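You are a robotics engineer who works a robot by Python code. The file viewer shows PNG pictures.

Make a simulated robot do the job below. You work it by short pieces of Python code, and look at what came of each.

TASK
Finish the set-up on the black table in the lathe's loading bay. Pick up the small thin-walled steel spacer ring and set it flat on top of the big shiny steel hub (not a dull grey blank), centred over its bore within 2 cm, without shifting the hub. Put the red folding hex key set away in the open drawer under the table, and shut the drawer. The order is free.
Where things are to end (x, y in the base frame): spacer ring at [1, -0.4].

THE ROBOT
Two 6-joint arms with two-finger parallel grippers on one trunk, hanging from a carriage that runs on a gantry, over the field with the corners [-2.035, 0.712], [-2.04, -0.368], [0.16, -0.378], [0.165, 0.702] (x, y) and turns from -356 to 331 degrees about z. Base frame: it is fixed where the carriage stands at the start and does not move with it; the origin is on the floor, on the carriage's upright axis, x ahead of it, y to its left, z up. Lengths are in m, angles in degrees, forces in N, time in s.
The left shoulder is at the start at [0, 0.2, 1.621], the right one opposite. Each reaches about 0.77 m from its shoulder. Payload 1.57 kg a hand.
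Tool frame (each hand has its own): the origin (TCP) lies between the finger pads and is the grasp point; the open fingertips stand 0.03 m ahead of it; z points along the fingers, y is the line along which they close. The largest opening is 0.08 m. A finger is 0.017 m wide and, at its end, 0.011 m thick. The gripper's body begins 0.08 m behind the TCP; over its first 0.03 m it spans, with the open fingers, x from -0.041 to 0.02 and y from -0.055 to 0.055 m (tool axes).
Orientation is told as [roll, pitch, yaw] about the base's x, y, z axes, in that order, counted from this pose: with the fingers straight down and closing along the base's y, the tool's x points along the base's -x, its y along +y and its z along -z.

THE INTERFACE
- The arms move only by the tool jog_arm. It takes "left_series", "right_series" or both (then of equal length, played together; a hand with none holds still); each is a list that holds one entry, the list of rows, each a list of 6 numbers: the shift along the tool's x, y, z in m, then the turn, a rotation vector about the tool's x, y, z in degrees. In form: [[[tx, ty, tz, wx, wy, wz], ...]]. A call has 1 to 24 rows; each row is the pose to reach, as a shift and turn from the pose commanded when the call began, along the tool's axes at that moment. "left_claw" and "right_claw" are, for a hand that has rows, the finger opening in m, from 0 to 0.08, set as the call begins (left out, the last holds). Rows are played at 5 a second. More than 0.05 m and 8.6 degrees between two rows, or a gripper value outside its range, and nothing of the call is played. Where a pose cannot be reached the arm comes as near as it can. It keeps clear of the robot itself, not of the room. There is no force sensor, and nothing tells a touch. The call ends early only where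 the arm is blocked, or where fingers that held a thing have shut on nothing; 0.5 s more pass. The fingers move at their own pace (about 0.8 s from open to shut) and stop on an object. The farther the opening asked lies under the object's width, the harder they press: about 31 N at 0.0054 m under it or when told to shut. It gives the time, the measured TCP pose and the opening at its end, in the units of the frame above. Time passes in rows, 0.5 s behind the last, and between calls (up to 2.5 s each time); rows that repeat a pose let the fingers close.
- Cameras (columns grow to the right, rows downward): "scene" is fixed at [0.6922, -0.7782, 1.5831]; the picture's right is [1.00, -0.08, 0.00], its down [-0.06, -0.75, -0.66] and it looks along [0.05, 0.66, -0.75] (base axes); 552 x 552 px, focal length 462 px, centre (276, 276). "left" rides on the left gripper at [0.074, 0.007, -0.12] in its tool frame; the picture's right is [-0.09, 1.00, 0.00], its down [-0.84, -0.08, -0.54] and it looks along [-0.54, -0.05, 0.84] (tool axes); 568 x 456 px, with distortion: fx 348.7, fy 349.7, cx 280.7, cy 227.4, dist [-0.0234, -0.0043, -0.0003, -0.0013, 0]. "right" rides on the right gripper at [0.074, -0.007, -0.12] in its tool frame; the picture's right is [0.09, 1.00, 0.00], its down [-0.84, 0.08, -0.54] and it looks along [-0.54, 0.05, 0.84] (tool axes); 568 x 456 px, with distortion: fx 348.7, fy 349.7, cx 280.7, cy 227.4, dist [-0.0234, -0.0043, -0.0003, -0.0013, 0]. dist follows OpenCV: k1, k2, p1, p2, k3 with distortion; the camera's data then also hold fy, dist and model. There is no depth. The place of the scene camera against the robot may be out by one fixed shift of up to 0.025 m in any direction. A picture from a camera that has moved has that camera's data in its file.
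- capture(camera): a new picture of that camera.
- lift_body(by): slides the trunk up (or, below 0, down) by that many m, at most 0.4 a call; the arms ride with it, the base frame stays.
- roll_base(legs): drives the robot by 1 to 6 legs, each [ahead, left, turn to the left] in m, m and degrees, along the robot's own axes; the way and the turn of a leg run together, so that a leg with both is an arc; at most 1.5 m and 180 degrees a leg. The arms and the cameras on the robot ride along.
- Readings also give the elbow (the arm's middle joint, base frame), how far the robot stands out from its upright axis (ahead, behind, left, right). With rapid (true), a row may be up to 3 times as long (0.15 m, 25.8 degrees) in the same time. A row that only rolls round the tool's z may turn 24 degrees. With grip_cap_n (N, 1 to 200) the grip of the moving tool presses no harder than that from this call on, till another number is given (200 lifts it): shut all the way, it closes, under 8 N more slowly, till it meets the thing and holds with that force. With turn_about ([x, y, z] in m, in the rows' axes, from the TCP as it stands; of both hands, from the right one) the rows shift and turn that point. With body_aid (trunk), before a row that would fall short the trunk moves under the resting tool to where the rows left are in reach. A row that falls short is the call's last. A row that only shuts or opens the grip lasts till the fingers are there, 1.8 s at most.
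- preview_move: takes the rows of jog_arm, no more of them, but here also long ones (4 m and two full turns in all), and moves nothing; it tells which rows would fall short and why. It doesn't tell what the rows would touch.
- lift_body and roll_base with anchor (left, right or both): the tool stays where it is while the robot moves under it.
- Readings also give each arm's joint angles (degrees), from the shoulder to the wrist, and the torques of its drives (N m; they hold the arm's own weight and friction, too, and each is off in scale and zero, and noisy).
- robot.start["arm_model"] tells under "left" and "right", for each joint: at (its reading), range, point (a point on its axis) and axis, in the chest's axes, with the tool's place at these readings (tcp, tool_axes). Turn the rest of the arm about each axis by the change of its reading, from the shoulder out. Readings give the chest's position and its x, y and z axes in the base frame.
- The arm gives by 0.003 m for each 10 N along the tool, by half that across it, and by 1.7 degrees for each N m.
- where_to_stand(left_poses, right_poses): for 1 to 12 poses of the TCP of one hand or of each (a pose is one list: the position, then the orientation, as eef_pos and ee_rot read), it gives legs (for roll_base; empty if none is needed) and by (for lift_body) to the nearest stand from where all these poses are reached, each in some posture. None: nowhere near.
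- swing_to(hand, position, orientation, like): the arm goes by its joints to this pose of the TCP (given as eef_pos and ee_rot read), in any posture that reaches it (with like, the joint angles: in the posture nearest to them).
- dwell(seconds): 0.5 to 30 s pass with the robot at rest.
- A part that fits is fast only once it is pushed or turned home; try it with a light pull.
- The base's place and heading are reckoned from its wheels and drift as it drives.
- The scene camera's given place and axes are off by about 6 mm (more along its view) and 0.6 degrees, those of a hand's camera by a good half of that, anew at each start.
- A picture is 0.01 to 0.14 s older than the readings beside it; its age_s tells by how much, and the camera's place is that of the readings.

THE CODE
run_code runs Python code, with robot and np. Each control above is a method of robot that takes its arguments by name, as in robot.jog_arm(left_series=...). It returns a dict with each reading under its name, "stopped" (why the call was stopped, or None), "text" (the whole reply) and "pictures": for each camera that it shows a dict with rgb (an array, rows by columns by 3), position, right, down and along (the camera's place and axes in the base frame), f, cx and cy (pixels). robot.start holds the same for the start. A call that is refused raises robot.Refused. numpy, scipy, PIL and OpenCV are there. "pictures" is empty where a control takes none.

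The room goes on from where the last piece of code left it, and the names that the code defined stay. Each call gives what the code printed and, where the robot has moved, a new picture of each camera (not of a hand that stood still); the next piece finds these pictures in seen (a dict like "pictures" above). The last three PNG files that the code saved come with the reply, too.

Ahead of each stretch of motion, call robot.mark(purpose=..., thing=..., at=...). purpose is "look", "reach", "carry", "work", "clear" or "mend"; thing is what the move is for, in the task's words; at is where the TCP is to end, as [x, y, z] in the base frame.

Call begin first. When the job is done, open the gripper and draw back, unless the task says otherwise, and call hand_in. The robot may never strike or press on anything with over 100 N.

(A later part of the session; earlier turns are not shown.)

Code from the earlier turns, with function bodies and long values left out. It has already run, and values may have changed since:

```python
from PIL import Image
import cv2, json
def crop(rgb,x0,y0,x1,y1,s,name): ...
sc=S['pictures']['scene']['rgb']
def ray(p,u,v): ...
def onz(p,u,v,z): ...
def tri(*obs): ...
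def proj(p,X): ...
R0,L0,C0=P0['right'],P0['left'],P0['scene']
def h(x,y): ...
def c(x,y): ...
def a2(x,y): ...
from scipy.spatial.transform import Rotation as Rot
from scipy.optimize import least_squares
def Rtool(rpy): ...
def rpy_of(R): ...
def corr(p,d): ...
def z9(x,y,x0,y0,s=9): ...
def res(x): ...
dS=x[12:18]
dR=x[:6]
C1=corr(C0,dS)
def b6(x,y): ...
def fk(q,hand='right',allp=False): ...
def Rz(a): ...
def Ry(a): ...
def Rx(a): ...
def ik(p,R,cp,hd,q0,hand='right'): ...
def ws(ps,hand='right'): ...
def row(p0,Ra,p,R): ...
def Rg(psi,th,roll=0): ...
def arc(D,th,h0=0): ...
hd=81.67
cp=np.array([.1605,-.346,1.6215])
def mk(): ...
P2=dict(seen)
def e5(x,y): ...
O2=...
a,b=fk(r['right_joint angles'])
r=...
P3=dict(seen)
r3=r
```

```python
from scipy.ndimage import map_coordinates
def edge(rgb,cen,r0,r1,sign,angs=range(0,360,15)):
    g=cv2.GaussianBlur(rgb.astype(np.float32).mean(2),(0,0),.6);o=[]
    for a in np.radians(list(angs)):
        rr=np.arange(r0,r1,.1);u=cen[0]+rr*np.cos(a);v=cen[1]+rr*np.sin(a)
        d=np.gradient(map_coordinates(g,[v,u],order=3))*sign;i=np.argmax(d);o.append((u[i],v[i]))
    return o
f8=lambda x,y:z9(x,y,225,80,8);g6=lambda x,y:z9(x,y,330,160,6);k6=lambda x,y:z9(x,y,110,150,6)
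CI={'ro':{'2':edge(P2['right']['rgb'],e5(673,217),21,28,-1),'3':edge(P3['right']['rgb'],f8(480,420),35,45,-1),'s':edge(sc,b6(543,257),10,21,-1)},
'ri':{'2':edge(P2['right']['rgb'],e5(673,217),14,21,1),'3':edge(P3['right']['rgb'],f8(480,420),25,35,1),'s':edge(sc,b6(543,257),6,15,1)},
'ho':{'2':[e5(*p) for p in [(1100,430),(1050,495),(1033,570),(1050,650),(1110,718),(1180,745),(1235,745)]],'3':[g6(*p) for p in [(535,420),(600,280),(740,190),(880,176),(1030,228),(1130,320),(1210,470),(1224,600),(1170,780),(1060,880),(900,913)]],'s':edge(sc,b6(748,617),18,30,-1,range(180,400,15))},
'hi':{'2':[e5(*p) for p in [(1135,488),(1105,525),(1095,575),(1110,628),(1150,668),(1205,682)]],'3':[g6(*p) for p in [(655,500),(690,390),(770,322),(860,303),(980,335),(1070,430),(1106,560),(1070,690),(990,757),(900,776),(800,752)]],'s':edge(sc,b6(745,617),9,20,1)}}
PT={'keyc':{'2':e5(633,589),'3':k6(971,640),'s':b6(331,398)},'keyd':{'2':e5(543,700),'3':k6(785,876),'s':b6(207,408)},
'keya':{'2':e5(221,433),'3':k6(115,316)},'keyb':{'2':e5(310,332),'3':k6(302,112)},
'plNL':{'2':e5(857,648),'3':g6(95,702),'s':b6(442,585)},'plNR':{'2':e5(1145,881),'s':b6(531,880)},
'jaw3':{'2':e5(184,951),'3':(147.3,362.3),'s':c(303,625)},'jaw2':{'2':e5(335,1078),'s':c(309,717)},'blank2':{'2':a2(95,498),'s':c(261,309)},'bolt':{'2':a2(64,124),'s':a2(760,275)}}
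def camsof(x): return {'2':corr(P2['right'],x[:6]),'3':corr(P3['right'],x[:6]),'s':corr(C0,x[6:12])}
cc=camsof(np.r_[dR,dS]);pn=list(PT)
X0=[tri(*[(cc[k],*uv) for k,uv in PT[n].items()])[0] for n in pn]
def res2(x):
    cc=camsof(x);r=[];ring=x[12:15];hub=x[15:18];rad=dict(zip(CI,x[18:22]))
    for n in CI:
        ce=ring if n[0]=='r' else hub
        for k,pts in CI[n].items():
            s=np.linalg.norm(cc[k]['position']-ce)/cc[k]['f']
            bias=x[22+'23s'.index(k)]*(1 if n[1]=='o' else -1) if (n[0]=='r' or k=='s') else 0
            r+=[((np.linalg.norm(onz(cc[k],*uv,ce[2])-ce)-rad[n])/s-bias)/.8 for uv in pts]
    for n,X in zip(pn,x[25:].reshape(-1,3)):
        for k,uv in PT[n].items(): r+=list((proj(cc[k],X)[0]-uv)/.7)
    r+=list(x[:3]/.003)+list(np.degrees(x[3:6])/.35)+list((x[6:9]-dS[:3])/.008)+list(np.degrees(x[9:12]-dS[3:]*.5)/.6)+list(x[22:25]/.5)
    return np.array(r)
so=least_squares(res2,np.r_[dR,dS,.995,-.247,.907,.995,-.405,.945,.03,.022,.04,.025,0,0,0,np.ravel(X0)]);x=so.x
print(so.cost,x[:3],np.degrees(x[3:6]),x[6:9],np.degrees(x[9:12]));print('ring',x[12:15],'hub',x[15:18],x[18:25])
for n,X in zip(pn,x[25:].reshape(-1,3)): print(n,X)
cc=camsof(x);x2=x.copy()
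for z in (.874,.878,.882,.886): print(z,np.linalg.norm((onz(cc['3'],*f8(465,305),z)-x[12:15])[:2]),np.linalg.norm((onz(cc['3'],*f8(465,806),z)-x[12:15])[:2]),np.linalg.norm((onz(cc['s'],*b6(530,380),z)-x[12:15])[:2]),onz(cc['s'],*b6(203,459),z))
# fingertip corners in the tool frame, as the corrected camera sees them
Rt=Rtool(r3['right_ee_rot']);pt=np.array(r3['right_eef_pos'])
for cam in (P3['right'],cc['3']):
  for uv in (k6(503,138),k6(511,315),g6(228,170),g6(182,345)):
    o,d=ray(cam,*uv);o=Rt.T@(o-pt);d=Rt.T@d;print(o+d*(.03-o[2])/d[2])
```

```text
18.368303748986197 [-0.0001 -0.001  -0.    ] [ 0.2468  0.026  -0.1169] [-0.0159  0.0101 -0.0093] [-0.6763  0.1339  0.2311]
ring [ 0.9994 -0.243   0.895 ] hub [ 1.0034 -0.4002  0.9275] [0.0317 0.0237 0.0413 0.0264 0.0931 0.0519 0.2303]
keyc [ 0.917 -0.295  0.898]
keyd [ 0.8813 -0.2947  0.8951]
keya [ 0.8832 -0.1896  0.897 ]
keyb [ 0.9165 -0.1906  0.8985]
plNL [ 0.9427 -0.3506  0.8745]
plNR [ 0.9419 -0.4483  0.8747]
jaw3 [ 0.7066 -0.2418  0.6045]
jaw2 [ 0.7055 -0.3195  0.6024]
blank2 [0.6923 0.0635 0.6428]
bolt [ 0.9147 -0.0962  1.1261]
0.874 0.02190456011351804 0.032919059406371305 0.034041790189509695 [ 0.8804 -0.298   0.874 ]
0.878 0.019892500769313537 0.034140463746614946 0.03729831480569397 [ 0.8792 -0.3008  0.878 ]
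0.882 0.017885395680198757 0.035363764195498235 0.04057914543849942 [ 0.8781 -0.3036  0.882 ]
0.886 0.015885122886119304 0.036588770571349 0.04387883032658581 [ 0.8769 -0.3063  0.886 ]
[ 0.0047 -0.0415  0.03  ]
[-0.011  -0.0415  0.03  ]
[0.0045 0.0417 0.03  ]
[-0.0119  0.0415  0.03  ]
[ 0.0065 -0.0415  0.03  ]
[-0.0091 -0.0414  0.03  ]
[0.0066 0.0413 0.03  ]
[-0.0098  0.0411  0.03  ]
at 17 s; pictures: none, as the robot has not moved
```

```python
from scipy.spatial.transform import Slerp
def cur(): return np.array(r['right_eef_pos']),Rtool(r['right_ee_rot'])
def path(wps,ds=.03,da=6.,smooth=.12,n=None):
    p0,Ra=cur();W=[(p0,Ra)]+[(np.array(p,float),R) for p,R in wps]
    L=[0]+[max(np.linalg.norm(b[0]-a[0])/ds,np.degrees(Rot.from_matrix(a[1].T@b[1]).magnitude())/da,1e-3) for a,b in zip(W,W[1:])]
    L=np.cumsum(L);N=n or int(np.ceil(L[-1]*1.2))+1
    sl=Slerp(L,Rot.from_matrix([w[1] for w in W]));PP=np.array([w[0] for w in W]);o=[]
    for t in np.linspace(0,1,N+1)[1:]:
        s=L[-1]*(.5*t+.5*(3*t*t-2*t**3));s=min(s,L[-1]);hw=min(smooth*L[-1],s,L[-1]-s) if len(wps)>1 else 0
        ss=np.clip(np.linspace(s-hw,s+hw,9),0,L[-1])
        o.append((np.array([np.interp(ss,L,PP[:,i]).mean() for i in range(3)]),sl(ss).mean().as_matrix()))
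    return o
def check(o,q=None,cp=None,hd=None,show=True):
    q=np.array(r['right_joint angles']) if q is None else q
    cp=np.array(r['chest position']) if cp is None else np.array(cp)
    hd=r['robot x, y, heading'][2] if hd is None else hd
    for p,R in o:
        q,e=ik(p,R,cp,hd,q)
        if show: print(np.round(p,3),q.round(0),round(e,4),'elbow',(Rz(hd)@fk(q,allp=True)[2][3]+cp).round(3))
    return q
def rowsof(o):
    p0,Ra=cur();return [row(p0,Ra,p,R) for p,R in o]
def brief(r):
    print('\n'.join(l for l in r['text'].split('\n') if not l.startswith(('left','chest axes','stands','trunk'))));print('stopped',r['stopped'])
def go(o,**kw):
    global r
    r=robot.jog_arm(right_series=[rowsof(o)],**kw);brief(r)
Rr=Rg(33,42);ringc=np.array([.9994,-.243,.895])
G=ringc+[0,0,-.008]-.021*Rr[:,2];print(G)
o=path([(G-.035*Rr[:,2],Rr)]);check(o+[(G,Rr)])
robot.mark(purpose='reach',thing='spacer ring',at=G.tolist())
go(o)
```

```text
[ 0.9876 -0.2507  0.9026]
[ 0.927 -0.288  0.996] [  81.   53.    0.   85. -158.  100.  -22.] 0.0 elbow [ 0.619 -0.373  1.013]
[ 0.938 -0.282  0.979] [  80.   52.    0.   81. -159.   95.  -23.] 0.0 elbow [ 0.617 -0.369  1.011]
[ 0.95  -0.274  0.959] [  79.   52.    0.   75. -160.   90.  -24.] 0.0 elbow [ 0.617 -0.365  1.011]
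[ 0.961 -0.268  0.941] [  79.   52.    0.   69. -160.   84.  -25.] 0.0 elbow [ 0.618 -0.361  1.012]
[ 0.968 -0.263  0.929] [  78.   53.    0.   65. -160.   81.  -26.] 0.0 elbow [ 0.619 -0.359  1.015]
[ 0.988 -0.251  0.903] [  77.   57.    0.   51. -160.   70.  -29.] 0.0 elbow [ 0.628 -0.352  1.032]
time: 18.1
right_eef_pos: [0.9659, -0.2626, 0.9306]
right_ee_rot: [0.2, 42.1, -146.7]
right_width: 0.0799
right_joint angles: [78.1, 52.6, 0.0, 66.0, -160.4, 80.9, -26.2]
right_joint torques: [-0.26, 12.29, 0.69, 4.1, 0.32, -0.65, 0.12]
right_elbow: [0.6177, -0.3584, 1.0139]
right joints allow a turn about the tool's z of: [190.0, -140.0]
robot x, y, heading: [0.1625, -0.3445, 81.7]
chest position: [0.1599, -0.3463, 1.1701]
stopped None
at 18 s; pictures: scene, right
```

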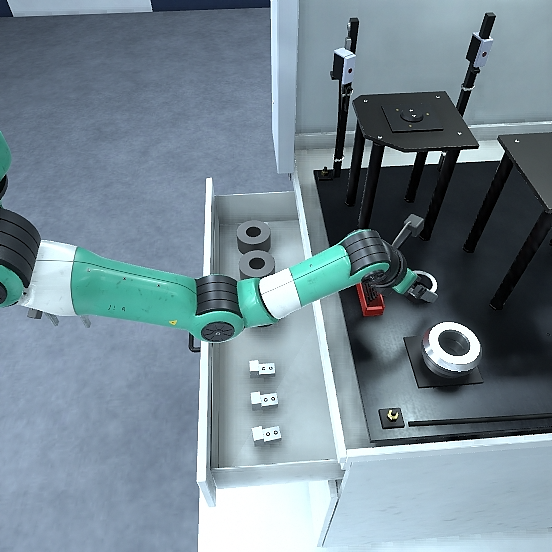

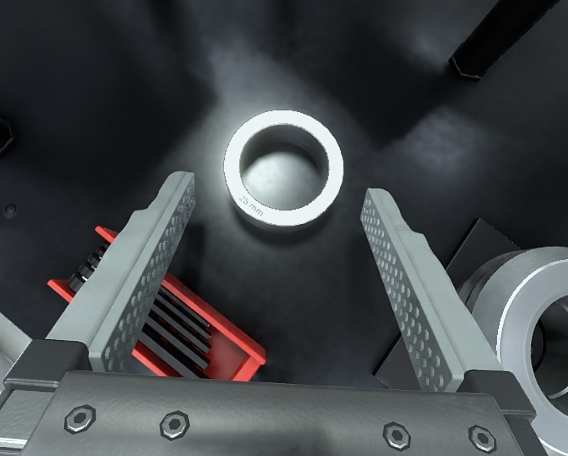

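```python
rc=robot.capture(camera='right');print(rc['text']);P4=rc['pictures'];print(P4['right']['position'],seen['right']['position'])
crop(P4['right']['rgb'],30,210,290,400,5,'a.png')
crop(P4['right']['rgb'],360,200,568,456,5,'b.png')
CI['ro']['4']=edge(P4['right']['rgb'],(283,168),52,66,-1);CI['ri']['4']=edge(P4['right']['rgb'],(283,168),38,49,1,range(150,390,15))
c4=corr(P4['right'],x2[:6])
def circ(cam,pts,z):
    Q=np.array([onz(cam,*uv,z)[:2] for uv in pts]);s=least_squares(lambda x:np.linalg.norm(Q-x[:2],axis=1)-x[2],np.r_[Q.mean(0),.03],loss='soft_l1',f_scale=.0005);return s.x,np.std(s.fun)
for z in (.885,.89,.895,.9,.905): print(z,[circ(cm,CI['ro'][k],z)[0] for k,cm in (('2',cc['2']),('3',cc['3']),('4',c4))])
```

```text
taken
[ 0.941  -0.2706  1.068 ] [ 0.941  -0.2706  1.068 ]
0.885 [array([ 1.0018, -0.2415,  0.0324]), array([ 1.0035, -0.2408,  0.033 ]), array([ 1.0016, -0.2418,  0.0331])]
0.89 [array([ 1.0006, -0.2421,  0.0321]), array([ 1.0015, -0.2419,  0.0324]), array([ 1.    , -0.2425,  0.0322])]
0.895 [array([ 0.9994, -0.2428,  0.0317]), array([ 0.9994, -0.243 ,  0.0317]), array([ 0.9984, -0.2433,  0.0313])]
0.9 [array([ 0.9983, -0.2434,  0.0314]), array([ 0.9974, -0.2441,  0.0311]), array([ 0.9967, -0.2441,  0.0304])]
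0.905 [array([ 0.9971, -0.2441,  0.031 ]), array([ 0.9954, -0.2453,  0.0305]), array([ 0.9951, -0.2448,  0.0295])]
at 18 s; pictures: a.png, b.png
```

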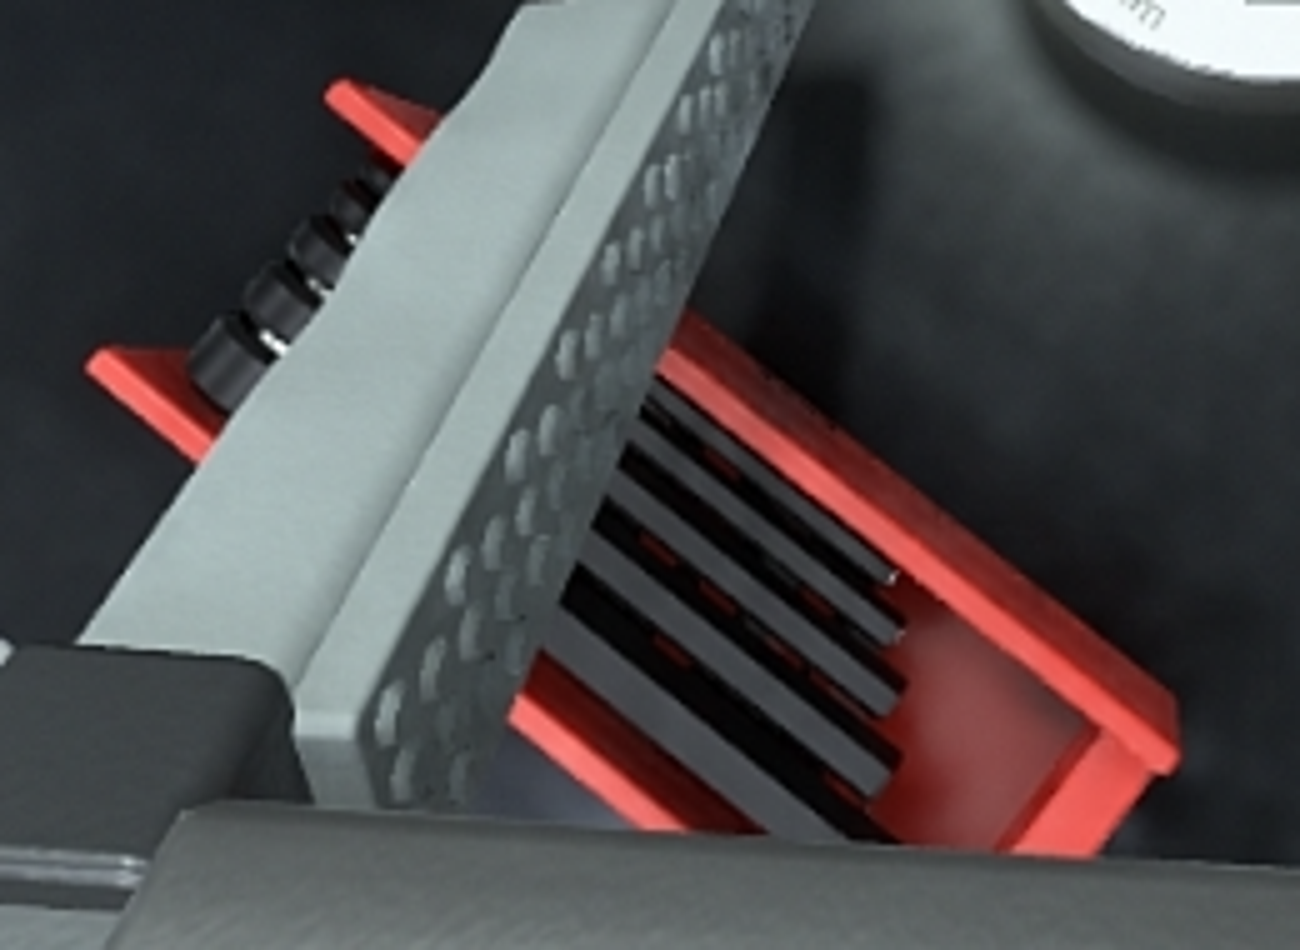

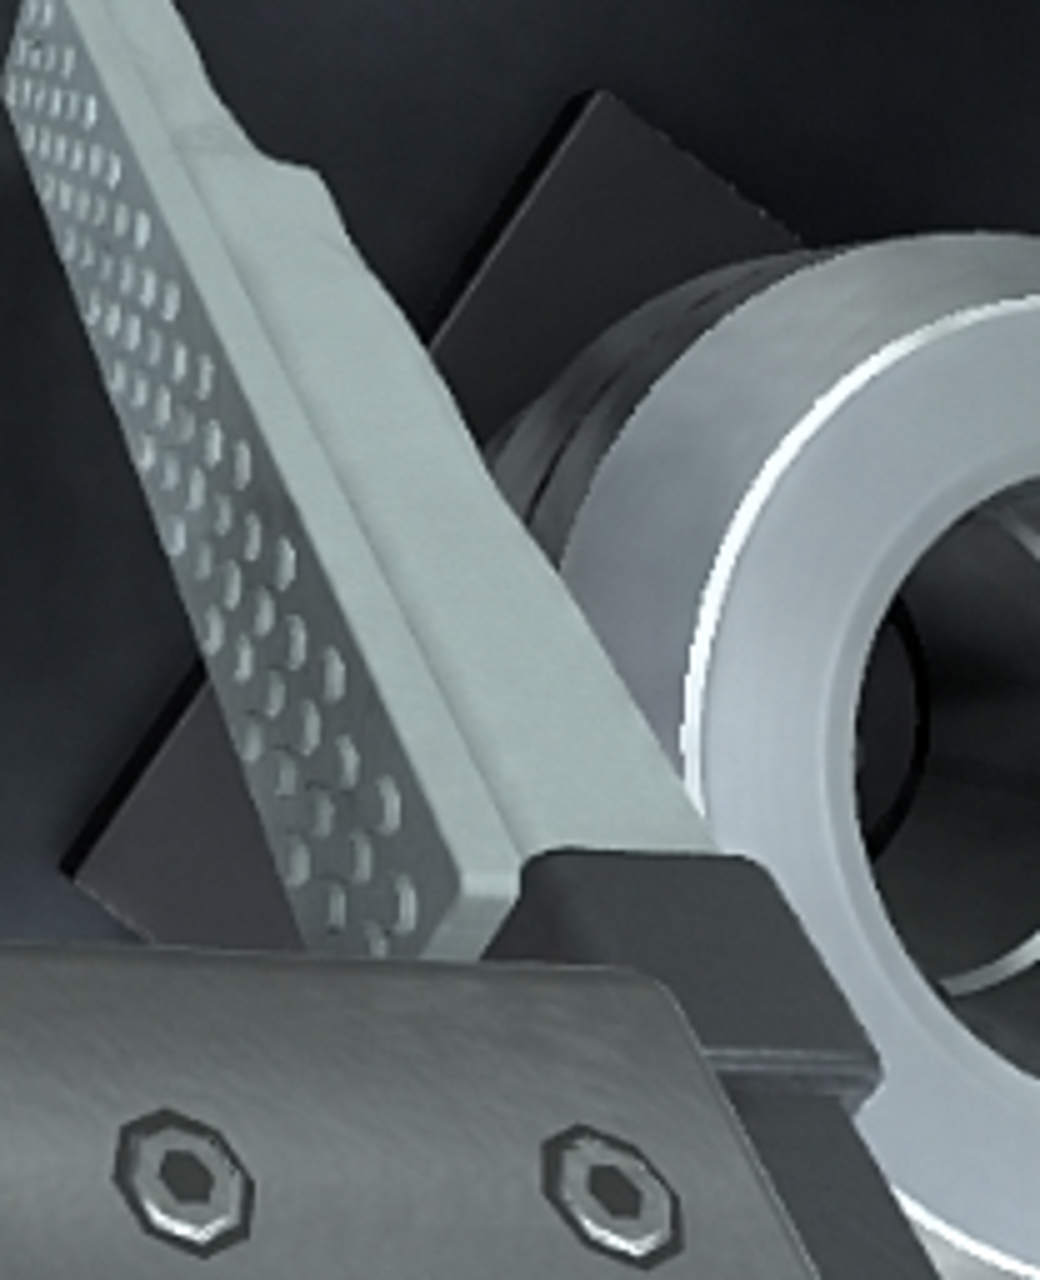

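```python
CMD=o[-1]
def cur(): return CMD
def go(o,**kw):
    global r,CMD
    r=robot.jog_arm(right_series=[rowsof(o)],**kw);CMD=o[-1];brief(r);print('aim',CMD[0],rpy_of(CMD[1]))
G=np.array([.9994,-.243,.8855])-.019*Rr[:,2]
robot.mark(purpose='reach',thing='spacer ring',at=G.tolist())
go(path([(G,Rr)],ds=.015))
rg0=r
if r['stopped'] is None and np.linalg.norm(np.array(r['right_eef_pos'])-G)<.005:
    go([(G,Rr)],right_claw=0.0,grip_cap_n=28)
```

```text
time: 19.8
right_eef_pos: [0.9876, -0.2507, 0.8996]
right_ee_rot: [0.1, 42.1, -147.1]
right_width: 0.0799
right_joint angles: [76.7, 56.5, 0.0, 50.2, -160.5, 69.2, -28.7]
right_joint torques: [-0.42, 12.78, 0.68, 4.19, 0.29, -0.45, 0.13]
right_elbow: [0.6295, -0.353, 1.0324]
right joints allow a turn about the tool's z of: [200.0, -140.0]
robot x, y, heading: [0.1625, -0.3445, 81.7]
chest position: [0.1599, -0.3462, 1.1701]
stopped None
aim [ 0.9887 -0.2499  0.8996] [   0.   42. -147.]
time: 20.8
right_eef_pos: [0.9876, -0.2506, 0.8996]
right_ee_rot: [0.1, 42.1, -147.2]
right_width: 0.0637
right_joint angles: [76.7, 56.4, 0.0, 50.2, -160.5, 69.2, -28.6]
right_joint torques: [-0.07, 12.75, 0.76, 4.28, 0.5, -0.64, 0.05]
right_elbow: [0.6295, -0.353, 1.0324]
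right joints allow a turn about the tool's z of: [200.0, -140.0]
robot x, y, heading: [0.1625, -0.3445, 81.7]
chest position: [0.1599, -0.3462, 1.1701]
stopped None
aim [ 0.9887 -0.2499  0.8996] [  -0.   42. -147.]
at 21 s; pictures: scene, right
```

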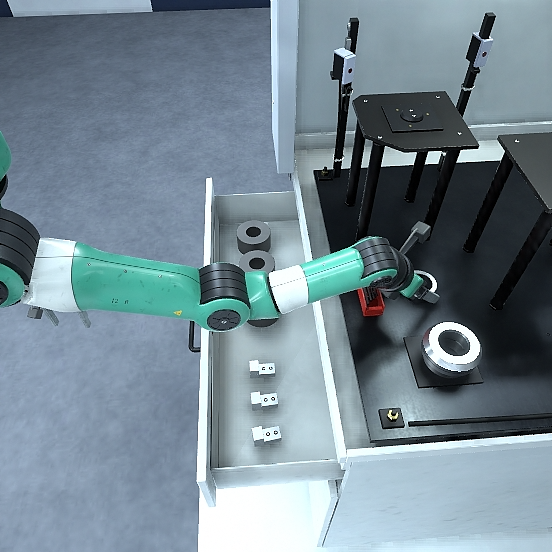

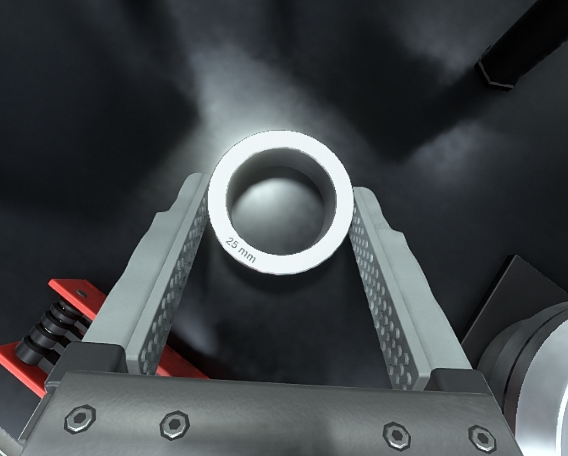

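```python
P5=dict(seen);r5=r
CI['ro']['5']=edge(P5['right']['rgb'],(281,202),66,79,-1);CI['ri']['5']=edge(P5['right']['rgb'],(281,202),48,60,1,range(150,390,15))
m5=lambda x,y:z9(x,y,30,210,5);n5=lambda x,y:z9(x,y,360,200,5)
CI['ho']['4']=[n5(*p) for p in [(1030,300),(900,350),(820,412),(750,510),(705,630),(690,740),(695,800),(910,1205),(1000,1262)]]
CI['hi']['4']=[n5(*p) for p in [(1030,479),(950,530),(895,600),(862,690),(857,760),(875,860),(930,970),(1030,1070)]]
PT['keya']['4']=m5(92,360);PT['keyb']['4']=m5(330,89);PT['keyc']['4']=m5(1181,757);PT['plNL']['4']=n5(74,878);PT['plFL']={'3':g6(560,78),'4':n5(603,90)}
VW={'2':P2,'3':P3,'4':P4,'5':P5};pn=list(PT)
def camsof(x):
    d={k:corr(p['right'],x[:6]) for k,p in VW.items()};d['s']=corr(C0,x[6:12]);return d
X0=[tri(*[(camsof(x2)[k],*uv) for k,uv in PT[n].items()])[0] for n in pn]
def res3(x):
    cc=camsof(x);r=[];ring=x[12:15];hub=x[15:18];rad=dict(zip(CI,x[18:22]))
    for i,k in enumerate('2345'): cc[k]=corr(cc[k],x[26+6*i:32+6*i]);r+=list(x[26+6*i:29+6*i]/.0005)+list(np.degrees(x[29+6*i:32+6*i])/.08)
    for n in CI:
        for k,pts in CI[n].items():
            ce=(ring+(np.r_[x[24:26],0] if k=='5' else 0)) if n[0]=='r' else hub
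            s=np.linalg.norm(cc[k]['position']-ce)/cc[k]['f']
            bias=x[22+(k=='s')]*(1 if n[1]=='o' else -1) if (n[0]=='r' or k=='s') else 0
            r+=[((np.linalg.norm(onz(cc[k],*uv,ce[2])-ce)-rad[n])/s-bias)/.6 for uv in pts]
    for n,X in zip(pn,x[50:].reshape(-1,3)):
        for k,uv in PT[n].items(): r+=list((proj(cc[k],X)[0]-uv)/.7)
    r+=list(x[:3]/.003)+list(np.degrees(x[3:6])/.35)+list((x[6:9]-dS[:3])/.008)+list(np.degrees(x[9:12]-dS[3:]*.5)/.6)+list(x[22:24]/.5)+list(x[24:26]/.001)+[(x[18]-.0322)/.0004]
    return np.array(r)
so=least_squares(res3,np.r_[x2[:22],np.zeros(28),np.ravel(X0)]);x=x3=so.x
print(so.cost,x[:3],np.degrees(x[3:6]),x[6:9],np.degrees(x[9:12]));print('ring',x[12:15],'hub',x[15:18],x[18:26])
for n,X in zip(pn,x[50:].reshape(-1,3)): print(n,X)
Rt=Rtool(r5['right_ee_rot']);pt=np.array(r5['right_eef_pos'])
ringT=Rt.T@(x[12:15]+np.r_[x[24:26],0]-pt);print('ring top in tool',ringT)
Rh=Rg(24,42);hub=x[15:18].copy()
H=hub+[0,0,.025]-Rh@ringT;print(H)
o=path([(G+[0,0,.088],Rr),(H+[0,0,.028],Rh),(H+[0,0,.012],Rh)],ds=.025,smooth=.1);check(o+[(H,Rh)])
print(robot.preview_move(right_series=[rowsof(o+[(H,Rh)])])['text'])
```

```text
58.12382913715393 [-0.0003 -0.0013  0.0003] [ 0.0641 -0.1206 -0.085 ] [-0.0164  0.0105 -0.0122] [-0.676   0.0227  0.3452]
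ring [ 0.9984 -0.2425  0.8929] hub [ 1.0027 -0.4003  0.9254] [ 0.0316  0.0239  0.0414  0.0265  0.2224  0.284  -0.0005 -0.0002]
keyc [ 0.9156 -0.2944  0.8956]
keyd [ 0.8799 -0.2944  0.8932]
keya [ 0.8819 -0.1889  0.8951]
keyb [ 0.9154 -0.1898  0.8967]
plNL [ 0.9414 -0.3504  0.8717]
plNR [ 0.9408 -0.4486  0.8724]
jaw3 [ 0.7034 -0.2413  0.6025]
jaw2 [ 0.7024 -0.3194  0.6   ]
blank2 [0.6894 0.0648 0.6411]
bolt [ 0.9143 -0.0954  1.1253]
plFL [ 1.0528 -0.3511  0.8731]
ring top in tool [ 0.0052 -0.0011  0.0137]
[ 0.9912 -0.4066  0.9571]
[ 0.989 -0.25   0.911] [  77.   57.    0.   51. -161.   71.  -28.] 0.0 elbow [ 0.63  -0.352  1.035]
[ 0.989 -0.25   0.925] [  77.   58.    0.   53. -161.   73.  -27.] 0.0 elbow [ 0.632 -0.351  1.04 ]
[ 0.989 -0.25   0.943] [  77.   60.    0.   54. -161.   76.  -26.] 0.0 elbow [ 0.635 -0.351  1.046]
[ 0.989 -0.25   0.963] [  77.   61.    0.   55. -161.   79.  -25.] 0.0 elbow [ 0.638 -0.351  1.054]
[ 0.989 -0.256  0.978] [  77.   63.    0.   56. -161.   81.  -25.] 0.0 elbow [ 0.641 -0.353  1.061]
[ 0.989 -0.27   0.986] [  79.   63.    0.   58. -161.   83.  -25.] 0.0 elbow [ 0.642 -0.36   1.063]
[ 0.989 -0.292  0.987] [  81.   63.    0.   59. -160.   84.  -25.] 0.0 elbow [ 0.642 -0.371  1.06 ]
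[ 0.99  -0.315  0.987] [  83.   62.    0.   59. -160.   84.  -26.] 0.0 elbow [ 0.641 -0.383  1.059]
[ 0.99  -0.338  0.986] [  86.   62.    0.   60. -159.   85.  -27.] 0.0 elbow [ 0.64  -0.394  1.058]
[ 0.99  -0.36   0.986] [  88.   62.    0.   59. -159.   85.  -27.] 0.0 elbow [ 0.639 -0.404  1.058]
[ 0.991 -0.379  0.986] [  90.   62.    0.   59. -158.   85.  -28.] 0.0 elbow [ 0.639 -0.414  1.06 ]
[ 0.991 -0.394  0.982] [  91.   62.    0.   58. -158.   84.  -29.] 0.0 elbow [ 0.638 -0.421  1.059]
[ 0.991 -0.405  0.979] [  92.   62.    0.   57. -158.   84.  -30.] 0.0 elbow [ 0.637 -0.427  1.059]
[ 0.991 -0.407  0.969] [  92.   61.    0.   57. -157.   82.  -30.] 0.0 elbow [ 0.635 -0.427  1.055]
[ 0.991 -0.407  0.957] [  92.   60.    0.   56. -157.   81.  -31.] 0.0 elbow [ 0.632 -0.426  1.049]
every row is in reach
at 21 s; pictures: scene
```

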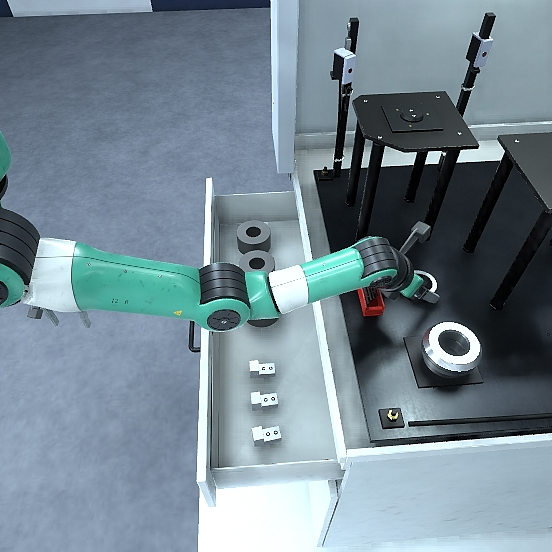

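```python
robot.mark(purpose='carry',thing='spacer ring',at=H.tolist())
go(o)
P6=robot.capture(camera='right')['pictures'];r6=r
crop(P6['right']['rgb'],160,90,400,350,5,'a.png')
```

```text
time: 24.2
right_eef_pos: [0.9928, -0.407, 0.969]
right_ee_rot: [0.1, 42.0, -155.8]
right_width: 0.0637
right_joint angles: [92.2, 61.7, 0.0, 55.8, -157.5, 81.8, -30.7]
right_joint torques: [-0.36, 15.44, 0.74, 4.8, 0.7, -0.98, 0.05]
right_elbow: [0.6355, -0.4271, 1.0577]
right joints allow a turn about the tool's z of: [200.0, -140.0]
robot x, y, heading: [0.1625, -0.3445, 81.7]
chest position: [0.1596, -0.3462, 1.1701]
stopped None
aim [ 0.9912 -0.4066  0.9691] [   0.   42. -156.]
at 24 s; pictures: scene, right, a.png
```

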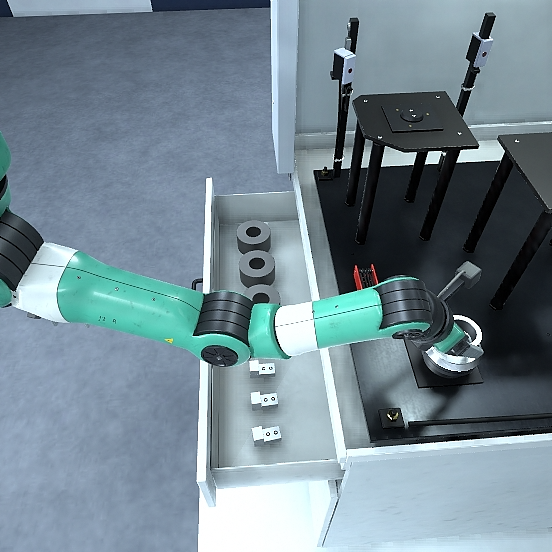

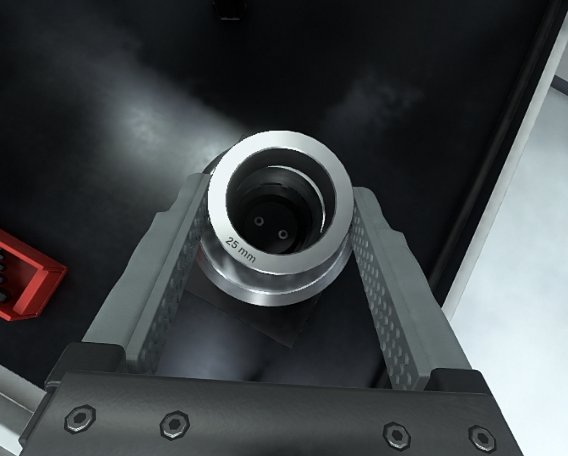

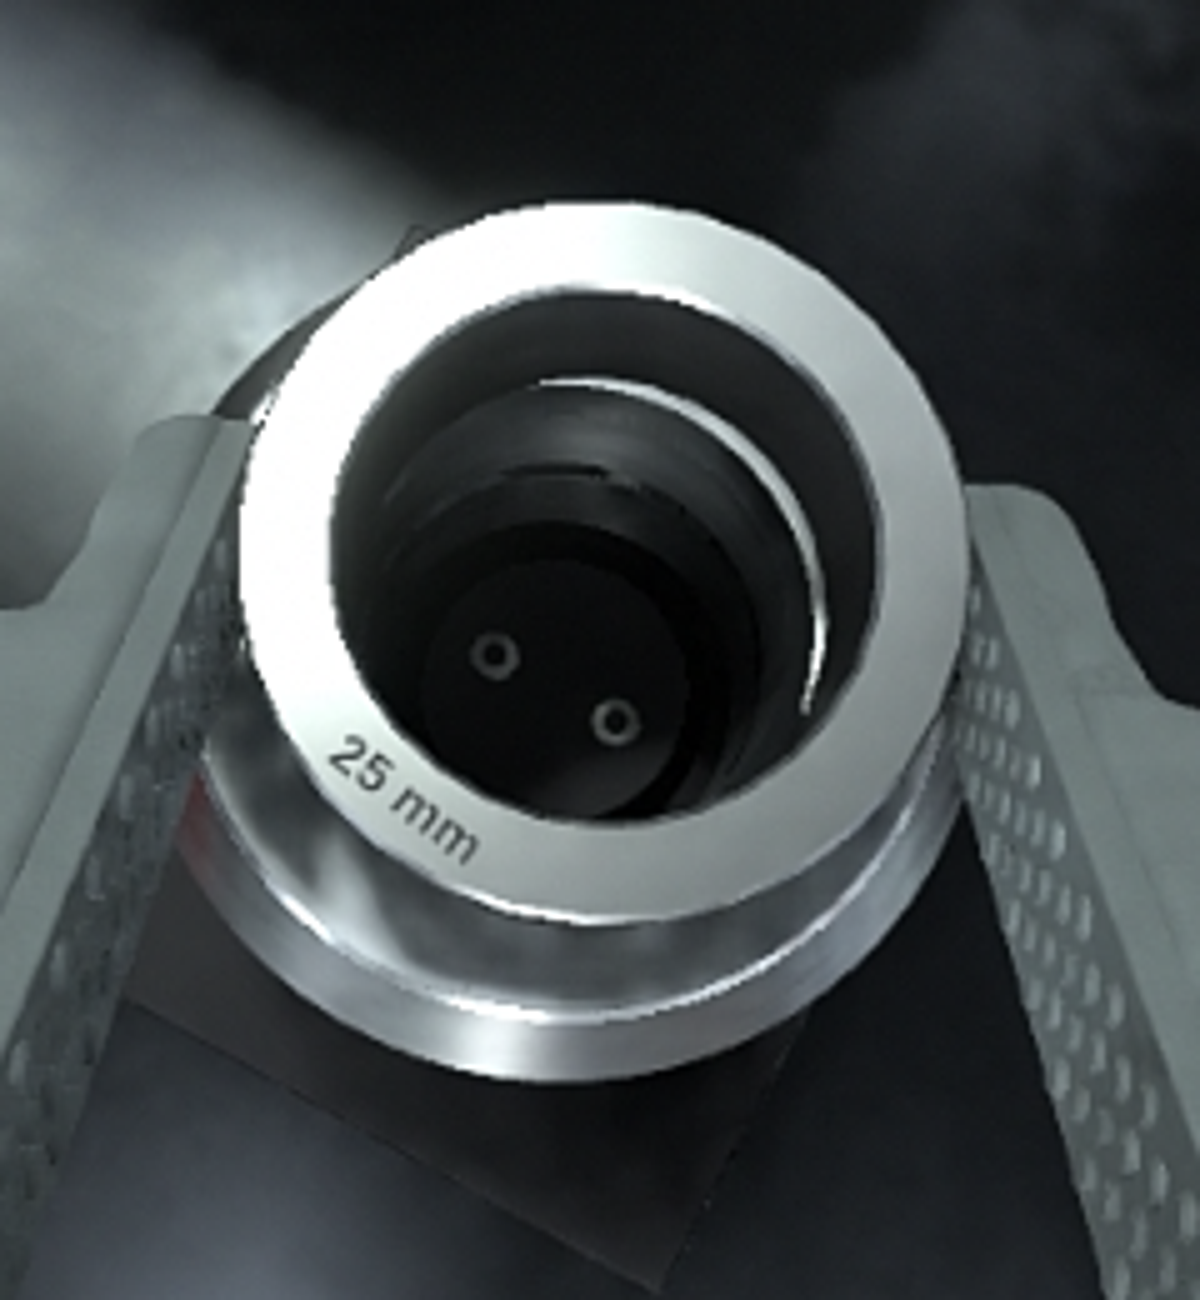

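```python
c6=corr(P6['right'],x3[:6]);u5=lambda x,y:z9(x,y,160,90,5)
ho=[u5(*p) for p in [(260,412),(210,785),(275,888),(340,948),(450,1002),(540,1018),(650,1010),(760,965),(860,870),(935,735)]]
for z in (.921,.9254,.929): print(z,circ(c6,ho,z))
print([np.linalg.norm(onz(c6,*u5(*p),.9254)-hub) for p in [(545,386),(650,398),(750,465),(805,560),(812,660)]])
print('ring top',np.array(r['right_eef_pos'])+Rtool(r['right_ee_rot'])@ringT, circ(c6,edge(P6['right']['rgb'],(281,202),68,76,-1),.9623))
```

```text
0.921 (array([ 1.0031, -0.4002,  0.0415]), np.float64(0.00022371754878543212))
0.9254 (array([ 1.0022, -0.4004,  0.0405]), np.float64(0.00021840005263626446))
0.929 (array([ 1.0015, -0.4006,  0.0397]), np.float64(0.00021405127025320183))
[np.float64(0.026635865534808314), np.float64(0.0268794824165601), np.float64(0.026727724614641454), np.float64(0.026652103552145246), np.float64(0.026319973575388803)]
ring top [ 1.0042 -0.4007  0.9623] (array([ 1.0031, -0.4023,  0.0315]), np.float64(0.00020059370282080296))
at 24 s; pictures: none, as the robot has not moved
```

```python
H=CMD[0]+[-.0007,.0018,-.0138]
robot.mark(purpose='carry',thing='spacer ring',at=H.tolist())
go(path([(H,Rh)],ds=.006))
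crop(robot.capture(camera='right')['pictures']['right']['rgb'],160,90,400,350,5,'a.png')
```

```text
time: 25.3
right_eef_pos: [0.9898, -0.4045, 0.9575]
right_ee_rot: [0.2, 42.0, -155.8]
right_width: 0.0637
right_joint angles: [92.0, 59.9, 0.0, 57.0, -157.5, 81.0, -30.8]
right_joint torques: [-0.46, 12.62, 0.91, 3.27, 0.29, -0.56, 0.07]
right_elbow: [0.6313, -0.4275, 1.0483]
right joints allow a turn about the tool's z of: [200.0, -140.0]
robot x, y, heading: [0.1625, -0.3445, 81.7]
chest position: [0.1599, -0.3463, 1.1702]
stopped None
aim [ 0.9905 -0.4048  0.9553] [   0.   42. -156.]
at 25 s; pictures: scene, right, a.png
```

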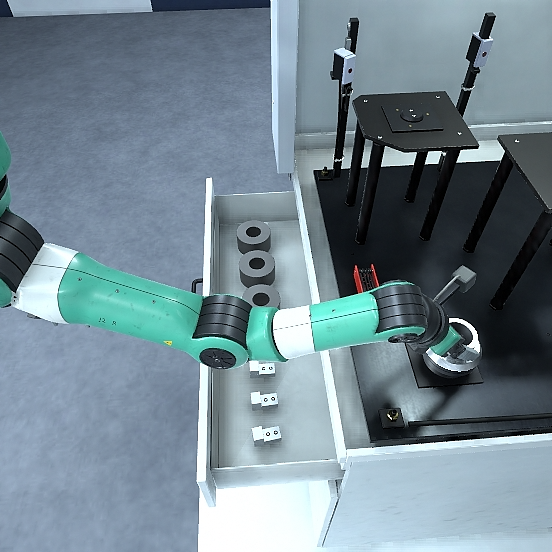

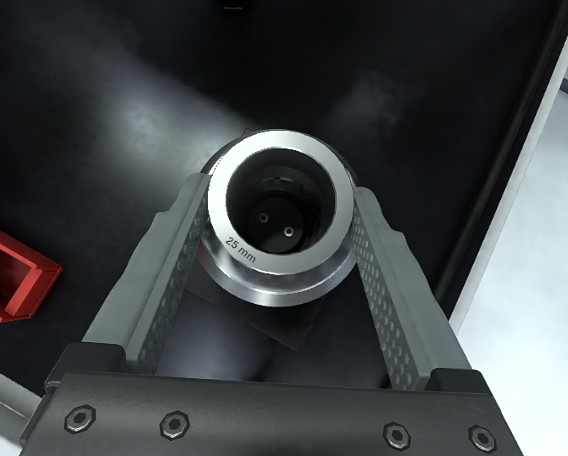

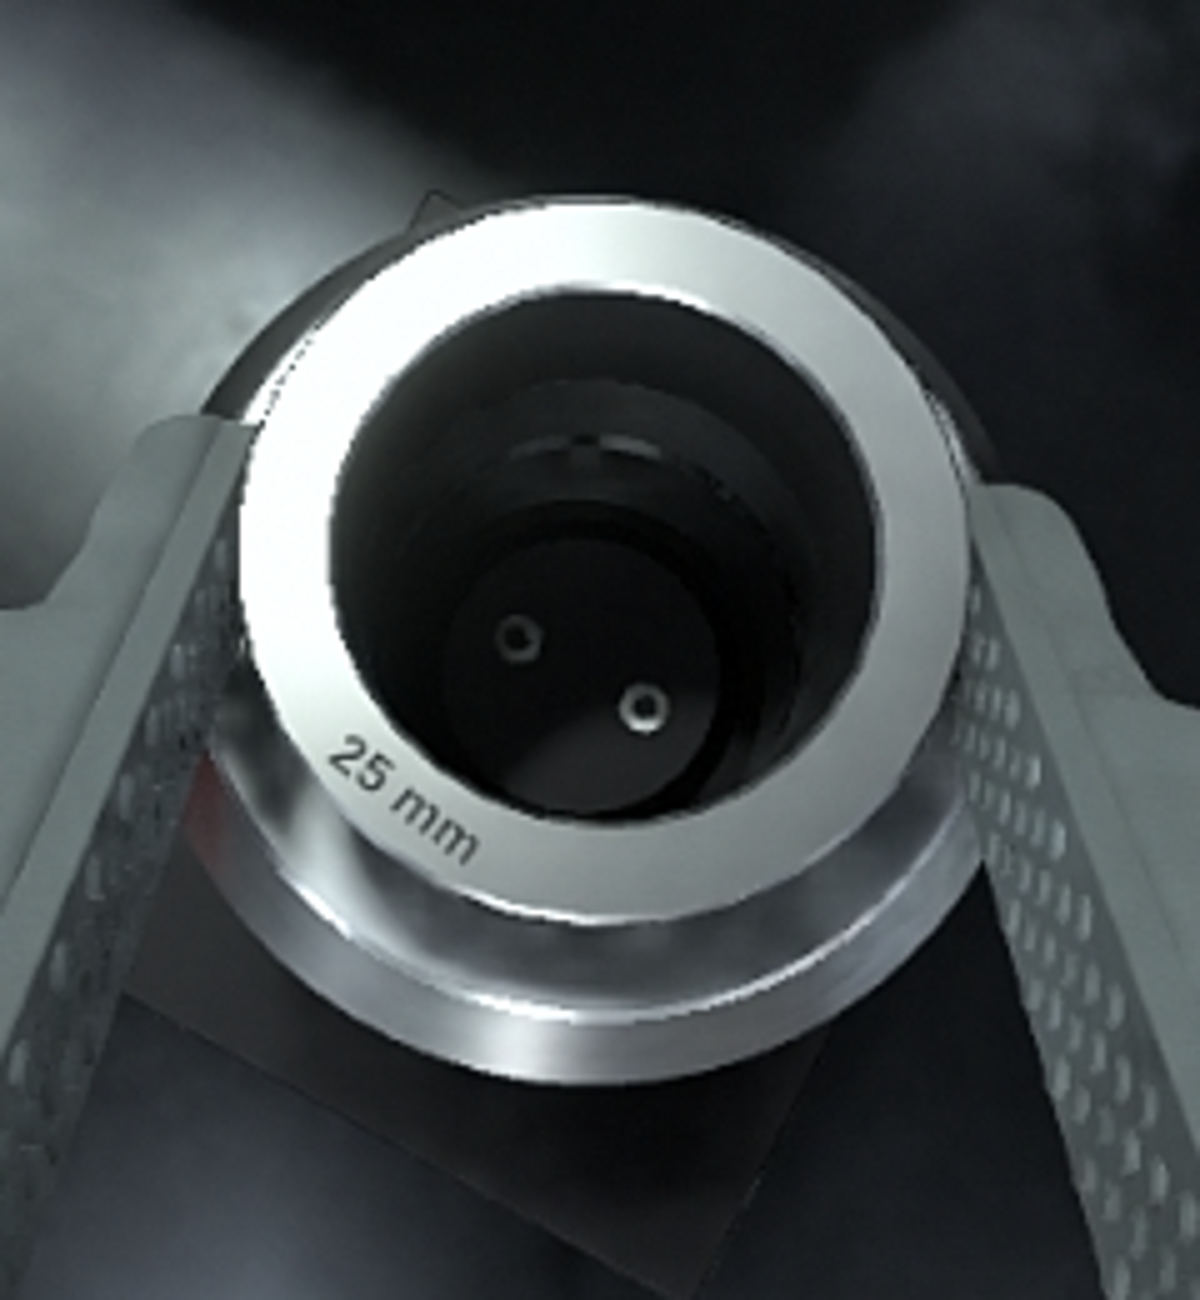

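```python
robot.mark(purpose='clear',thing='spacer ring',at=(H-.05*Rh[:,2]).tolist())
go([(H+[0,0,.001],Rh)],right_claw=0.08)
Rk=Rg(89.5,33,-4.5);K=np.array([.8985,-.2395,.886])-.021*Rk[:,2];print(K,Rk[:,2])
o=path([(H-.05*Rh[:,2]+[0,0,.006],Rg(27,41)),([.915,-.33,.985],Rg(70,35,-5)),(K-.045*Rk[:,2],Rk)],ds=.03,da=6.5,smooth=.1);check(o+[(K,Rk)])
print(robot.preview_move(right_series=[rowsof(o+[(K,Rk)])])['text'])
```

```text
time: 25.9
right_eef_pos: [0.9903, -0.4044, 0.9568]
right_ee_rot: [0.1, 42.1, -155.8]
right_width: 0.0794
right_joint angles: [92.0, 59.8, 0.0, 56.9, -157.4, 80.8, -30.9]
right_joint torques: [-0.18, 13.37, 0.69, 4.03, 0.38, -0.42, 0.15]
right_elbow: [0.6306, -0.4265, 1.0525]
right joints allow a turn about the tool's z of: [200.0, -140.0]
robot x, y, heading: [0.1625, -0.3445, 81.7]
chest position: [0.16, -0.3462, 1.17]
stopped None
aim [ 0.9905 -0.4048  0.9563] [  -0.   42. -156.]
[ 0.897  -0.2509  0.9036] [ 0.0706  0.544  -0.8361]
[ 0.983 -0.408  0.967] [  93.   60.    0.   60. -157.   85.  -31.] 0.0 elbow [ 0.631 -0.428  1.046]
[ 0.973 -0.412  0.98 ] [  94.   60.    0.   64. -156.   89.  -31.] 0.0 elbow [ 0.63  -0.432  1.046]
[ 0.964 -0.412  0.99 ] [  94.   60.    0.   67. -155.   93.  -32.] 0.0 elbow [ 0.629 -0.436  1.047]
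[ 0.956 -0.407  0.995] [  95.   60.    0.   68. -153.   96.  -35.] 0.0 elbow [ 0.63  -0.437  1.048]
[ 0.949 -0.397  0.995] [  94.   60.    0.   68. -151.   98.  -39.] 0.0 elbow [ 0.631 -0.436  1.049]
[ 0.943 -0.385  0.993] [  94.   61.    0.   67. -150.   99.  -43.] 0.0 elbow [ 0.632 -0.434  1.051]
[ 0.937 -0.373  0.991] [  93.   61.    0.   65. -148.  101.  -48.] 0.0 elbow [ 0.634 -0.431  1.054]
[ 0.93 -0.36  0.99] [  92.   62.    0.   64. -147.  103.  -53.] 0.0 elbow [ 0.636 -0.427  1.058]
[ 0.924 -0.347  0.988] [  91.   63.    0.   62. -146.  104.  -58.] 0.0 elbow [ 0.638 -0.423  1.062]
[ 0.918 -0.335  0.984] [  90.   64.    0.   60. -145.  106.  -63.] 0.0 elbow [ 0.641 -0.417  1.066]
[ 0.912 -0.321  0.977] [  89.   64.    0.   57. -145.  106.  -67.] 0.0 elbow [ 0.642 -0.411  1.068]
[ 0.906 -0.307  0.967] [  88.   64.    0.   54. -145.  106.  -72.] 0.0 elbow [ 0.643 -0.405  1.069]
[ 0.901 -0.294  0.956] [  86.   65.    0.   51. -145.  106.  -76.] 0.0 elbow [ 0.645 -0.398  1.071]
[ 0.897 -0.284  0.948] [  85.   65.    0.   48. -145.  106.  -79.] 0.0 elbow [ 0.646 -0.392  1.073]
[ 0.894 -0.275  0.941] [  84.   66.    0.   46. -146.  105.  -82.] 0.0 elbow [ 0.647 -0.388  1.075]
[ 0.897 -0.251  0.904] [  82.   64.    0.   39. -147.   97.  -84.] 0.0 elbow [ 0.645 -0.374  1.069]
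every row is in reach
at 26 s; pictures: scene, right
```

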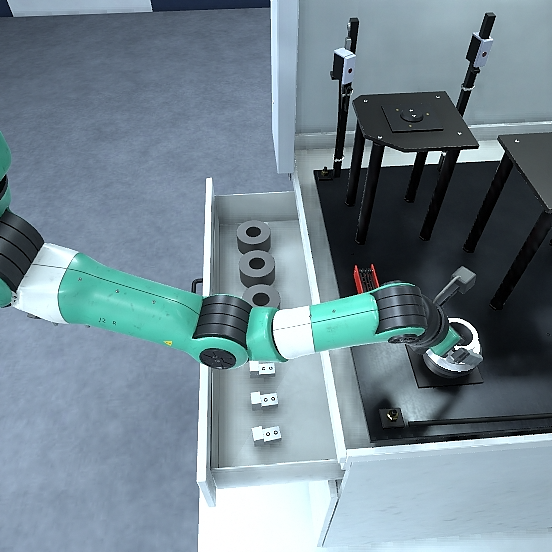

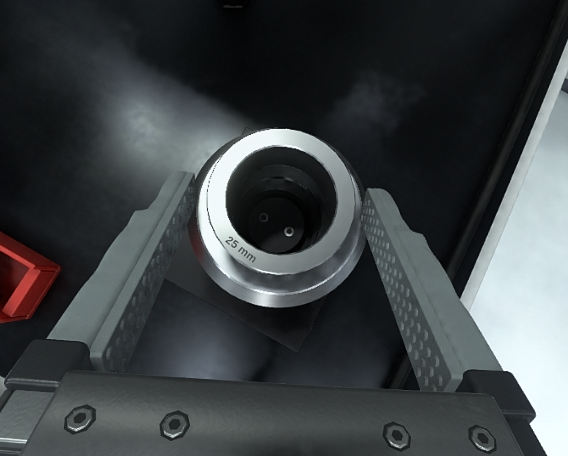

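```python
robot.mark(purpose='reach',thing='red folding hex key set',at=K.tolist())
go(o)
P7=robot.capture(camera='right')['pictures'];r7=r
c7=corr(P7['right'],x3[:6]);PX=dict(zip(pn,x3[50:].reshape(-1,3)))
def overlay(cam,pts,x0,y0,x1,y1,s,name):
    im=cv2.resize(cam['rgb'][y0:y1,x0:x1],None,fx=s,fy=s,interpolation=cv2.INTER_CUBIC)
    for u,v in proj(cam,np.array(pts,float)): cv2.circle(im,(int((u-x0+.5)*s),int((v-y0+.5)*s)),3,(0,255,0),-1)
    Image.fromarray(im).save(name)
overlay(c7,[PX['key'+k] for k in 'abcd'],160,40,400,330,4,'a.png')
```

```text
time: 29.5
right_eef_pos: [0.8931, -0.2748, 0.9411]
right_ee_rot: [5.5, 33.1, -87.4]
right_width: 0.0794
right_joint angles: [84.1, 65.1, 0.0, 46.3, -145.4, 105.1, -82.2]
right_joint torques: [0.26, 13.72, 0.8, 3.17, 0.71, -0.12, 0.03]
right_elbow: [0.6445, -0.3898, 1.0725]
right joints allow a turn about the tool's z of: [250.0, -90.0]
robot x, y, heading: [0.1625, -0.3445, 81.7]
chest position: [0.16, -0.3463, 1.1701]
stopped None
aim [ 0.8938 -0.2754  0.9412] [  5.361   32.8854 -87.5832]
at 29 s; pictures: scene, right, a.png
```

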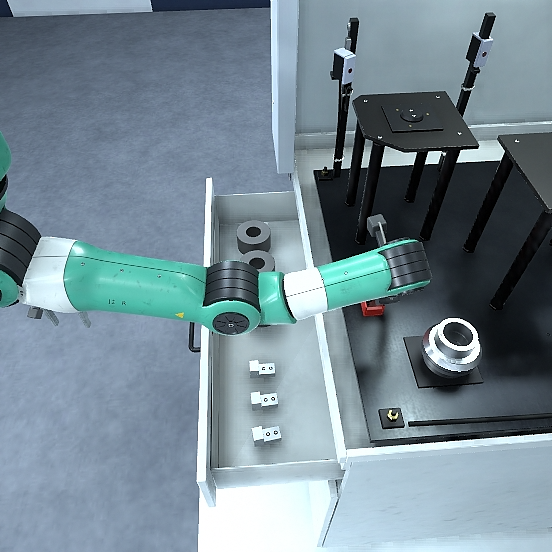

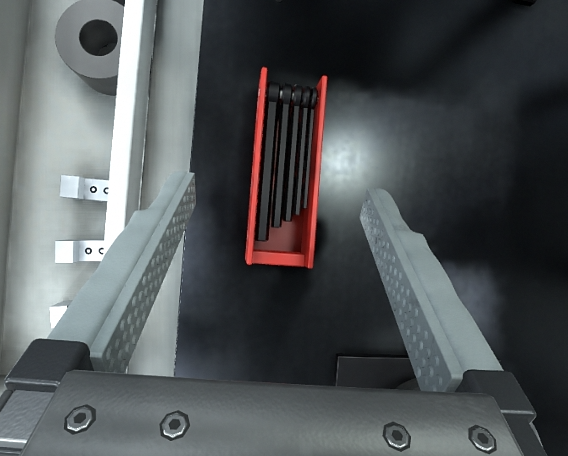

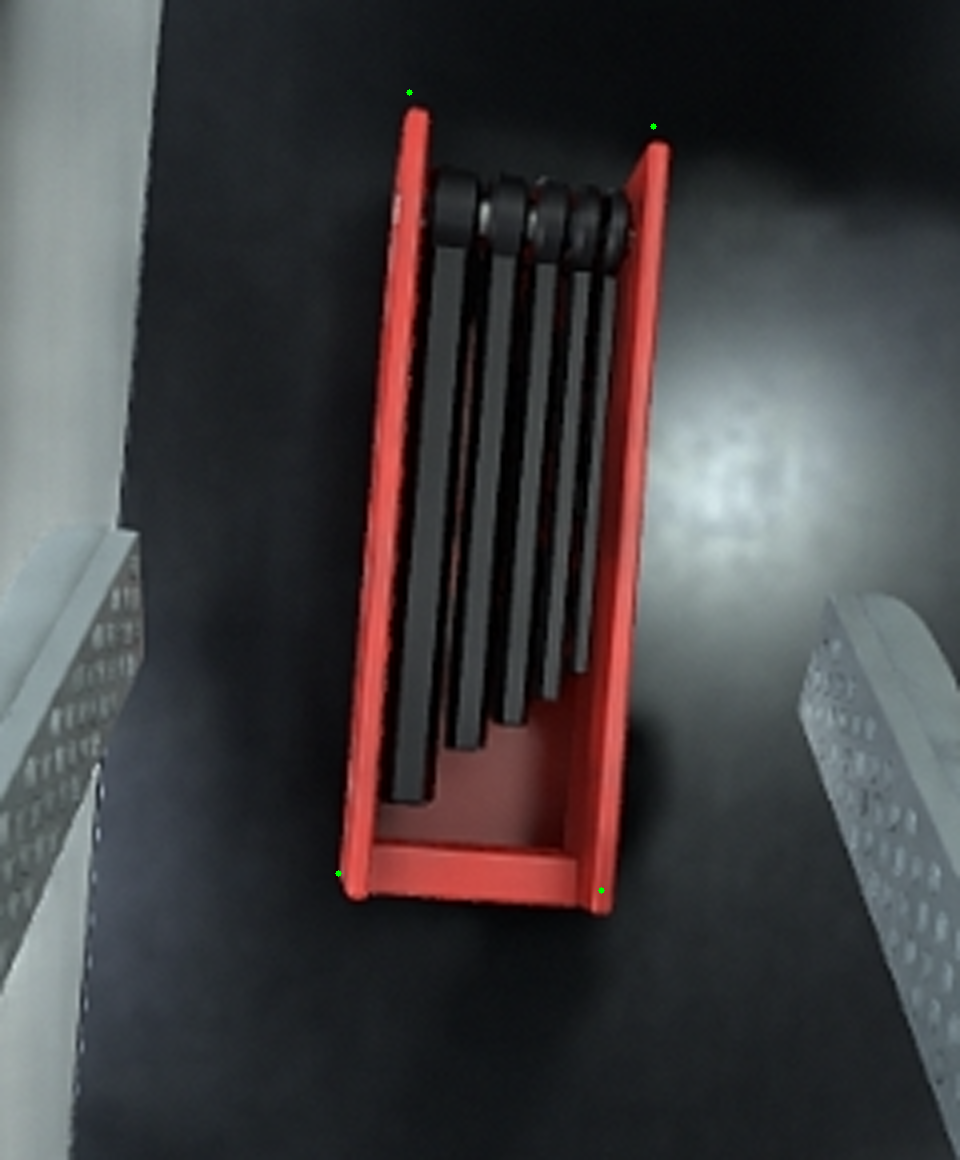

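```python
v4=lambda x,y:z9(x,y,160,40,4)
Q=np.array([onz(c7,*v4(*p),.895) for p in [(408,108),(670,143),(612,914),(345,898)]]);print(Q,Q.mean(0))
K=np.array([Q.mean(0)[0],Q.mean(0)[1]+.002,.886])-.021*Rk[:,2]
robot.mark(purpose='reach',thing='red folding hex key set',at=K.tolist())
go(path([(K,Rk)],ds=.015),right_claw=0.06)
if r['stopped'] is None and np.linalg.norm(np.array(r['right_eef_pos'])-K)<.005:
    go([(K,Rk)],right_claw=0.0,grip_cap_n=24)
crop(P7['right']['rgb'],0,0,220,380,4,'a.png')
crop(sc,230,270,300,400,10,'b.png')
```

```text
[[ 0.8819 -0.191   0.895 ]
 [ 0.9183 -0.1911  0.895 ]
 [ 0.9176 -0.2976  0.895 ]
 [ 0.881  -0.2975  0.895 ]] [ 0.8997 -0.2443  0.895 ]
time: 30.9
right_eef_pos: [0.8984, -0.253, 0.9044]
right_ee_rot: [5.5, 33.1, -87.4]
right_width: 0.0596
right_joint angles: [81.8, 64.5, 0.0, 38.6, -146.6, 97.0, -85.1]
right_joint torques: [-0.16, 13.03, 0.75, 3.79, 0.61, 0.01, 0.15]
right_elbow: [0.6469, -0.378, 1.0692]
right joints allow a turn about the tool's z of: [250.0, -80.0]
robot x, y, heading: [0.1625, -0.3445, 81.7]
chest position: [0.1599, -0.3463, 1.1701]
stopped None
aim [ 0.8982 -0.2537  0.9036] [  5.361   32.8854 -87.5832]
time: 32.2
right_eef_pos: [0.8985, -0.2529, 0.9047]
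right_ee_rot: [5.2, 33.0, -87.4]
right_width: 0.036
right_joint angles: [81.8, 64.6, 0.0, 38.3, -146.6, 97.0, -85.1]
right_joint torques: [-0.01, 12.62, 0.72, 2.78, 0.3, -0.16, 0.03]
right_elbow: [0.6479, -0.3753, 1.0705]
right joints allow a turn about the tool's z of: [250.0, -80.0]
robot x, y, heading: [0.1625, -0.3445, 81.7]
chest position: [0.1601, -0.3462, 1.1701]
stopped None
aim [ 0.8982 -0.2537  0.9036] [  5.361   32.8854 -87.5832]
at 32 s; pictures: scene, right, a.png, b.png
```

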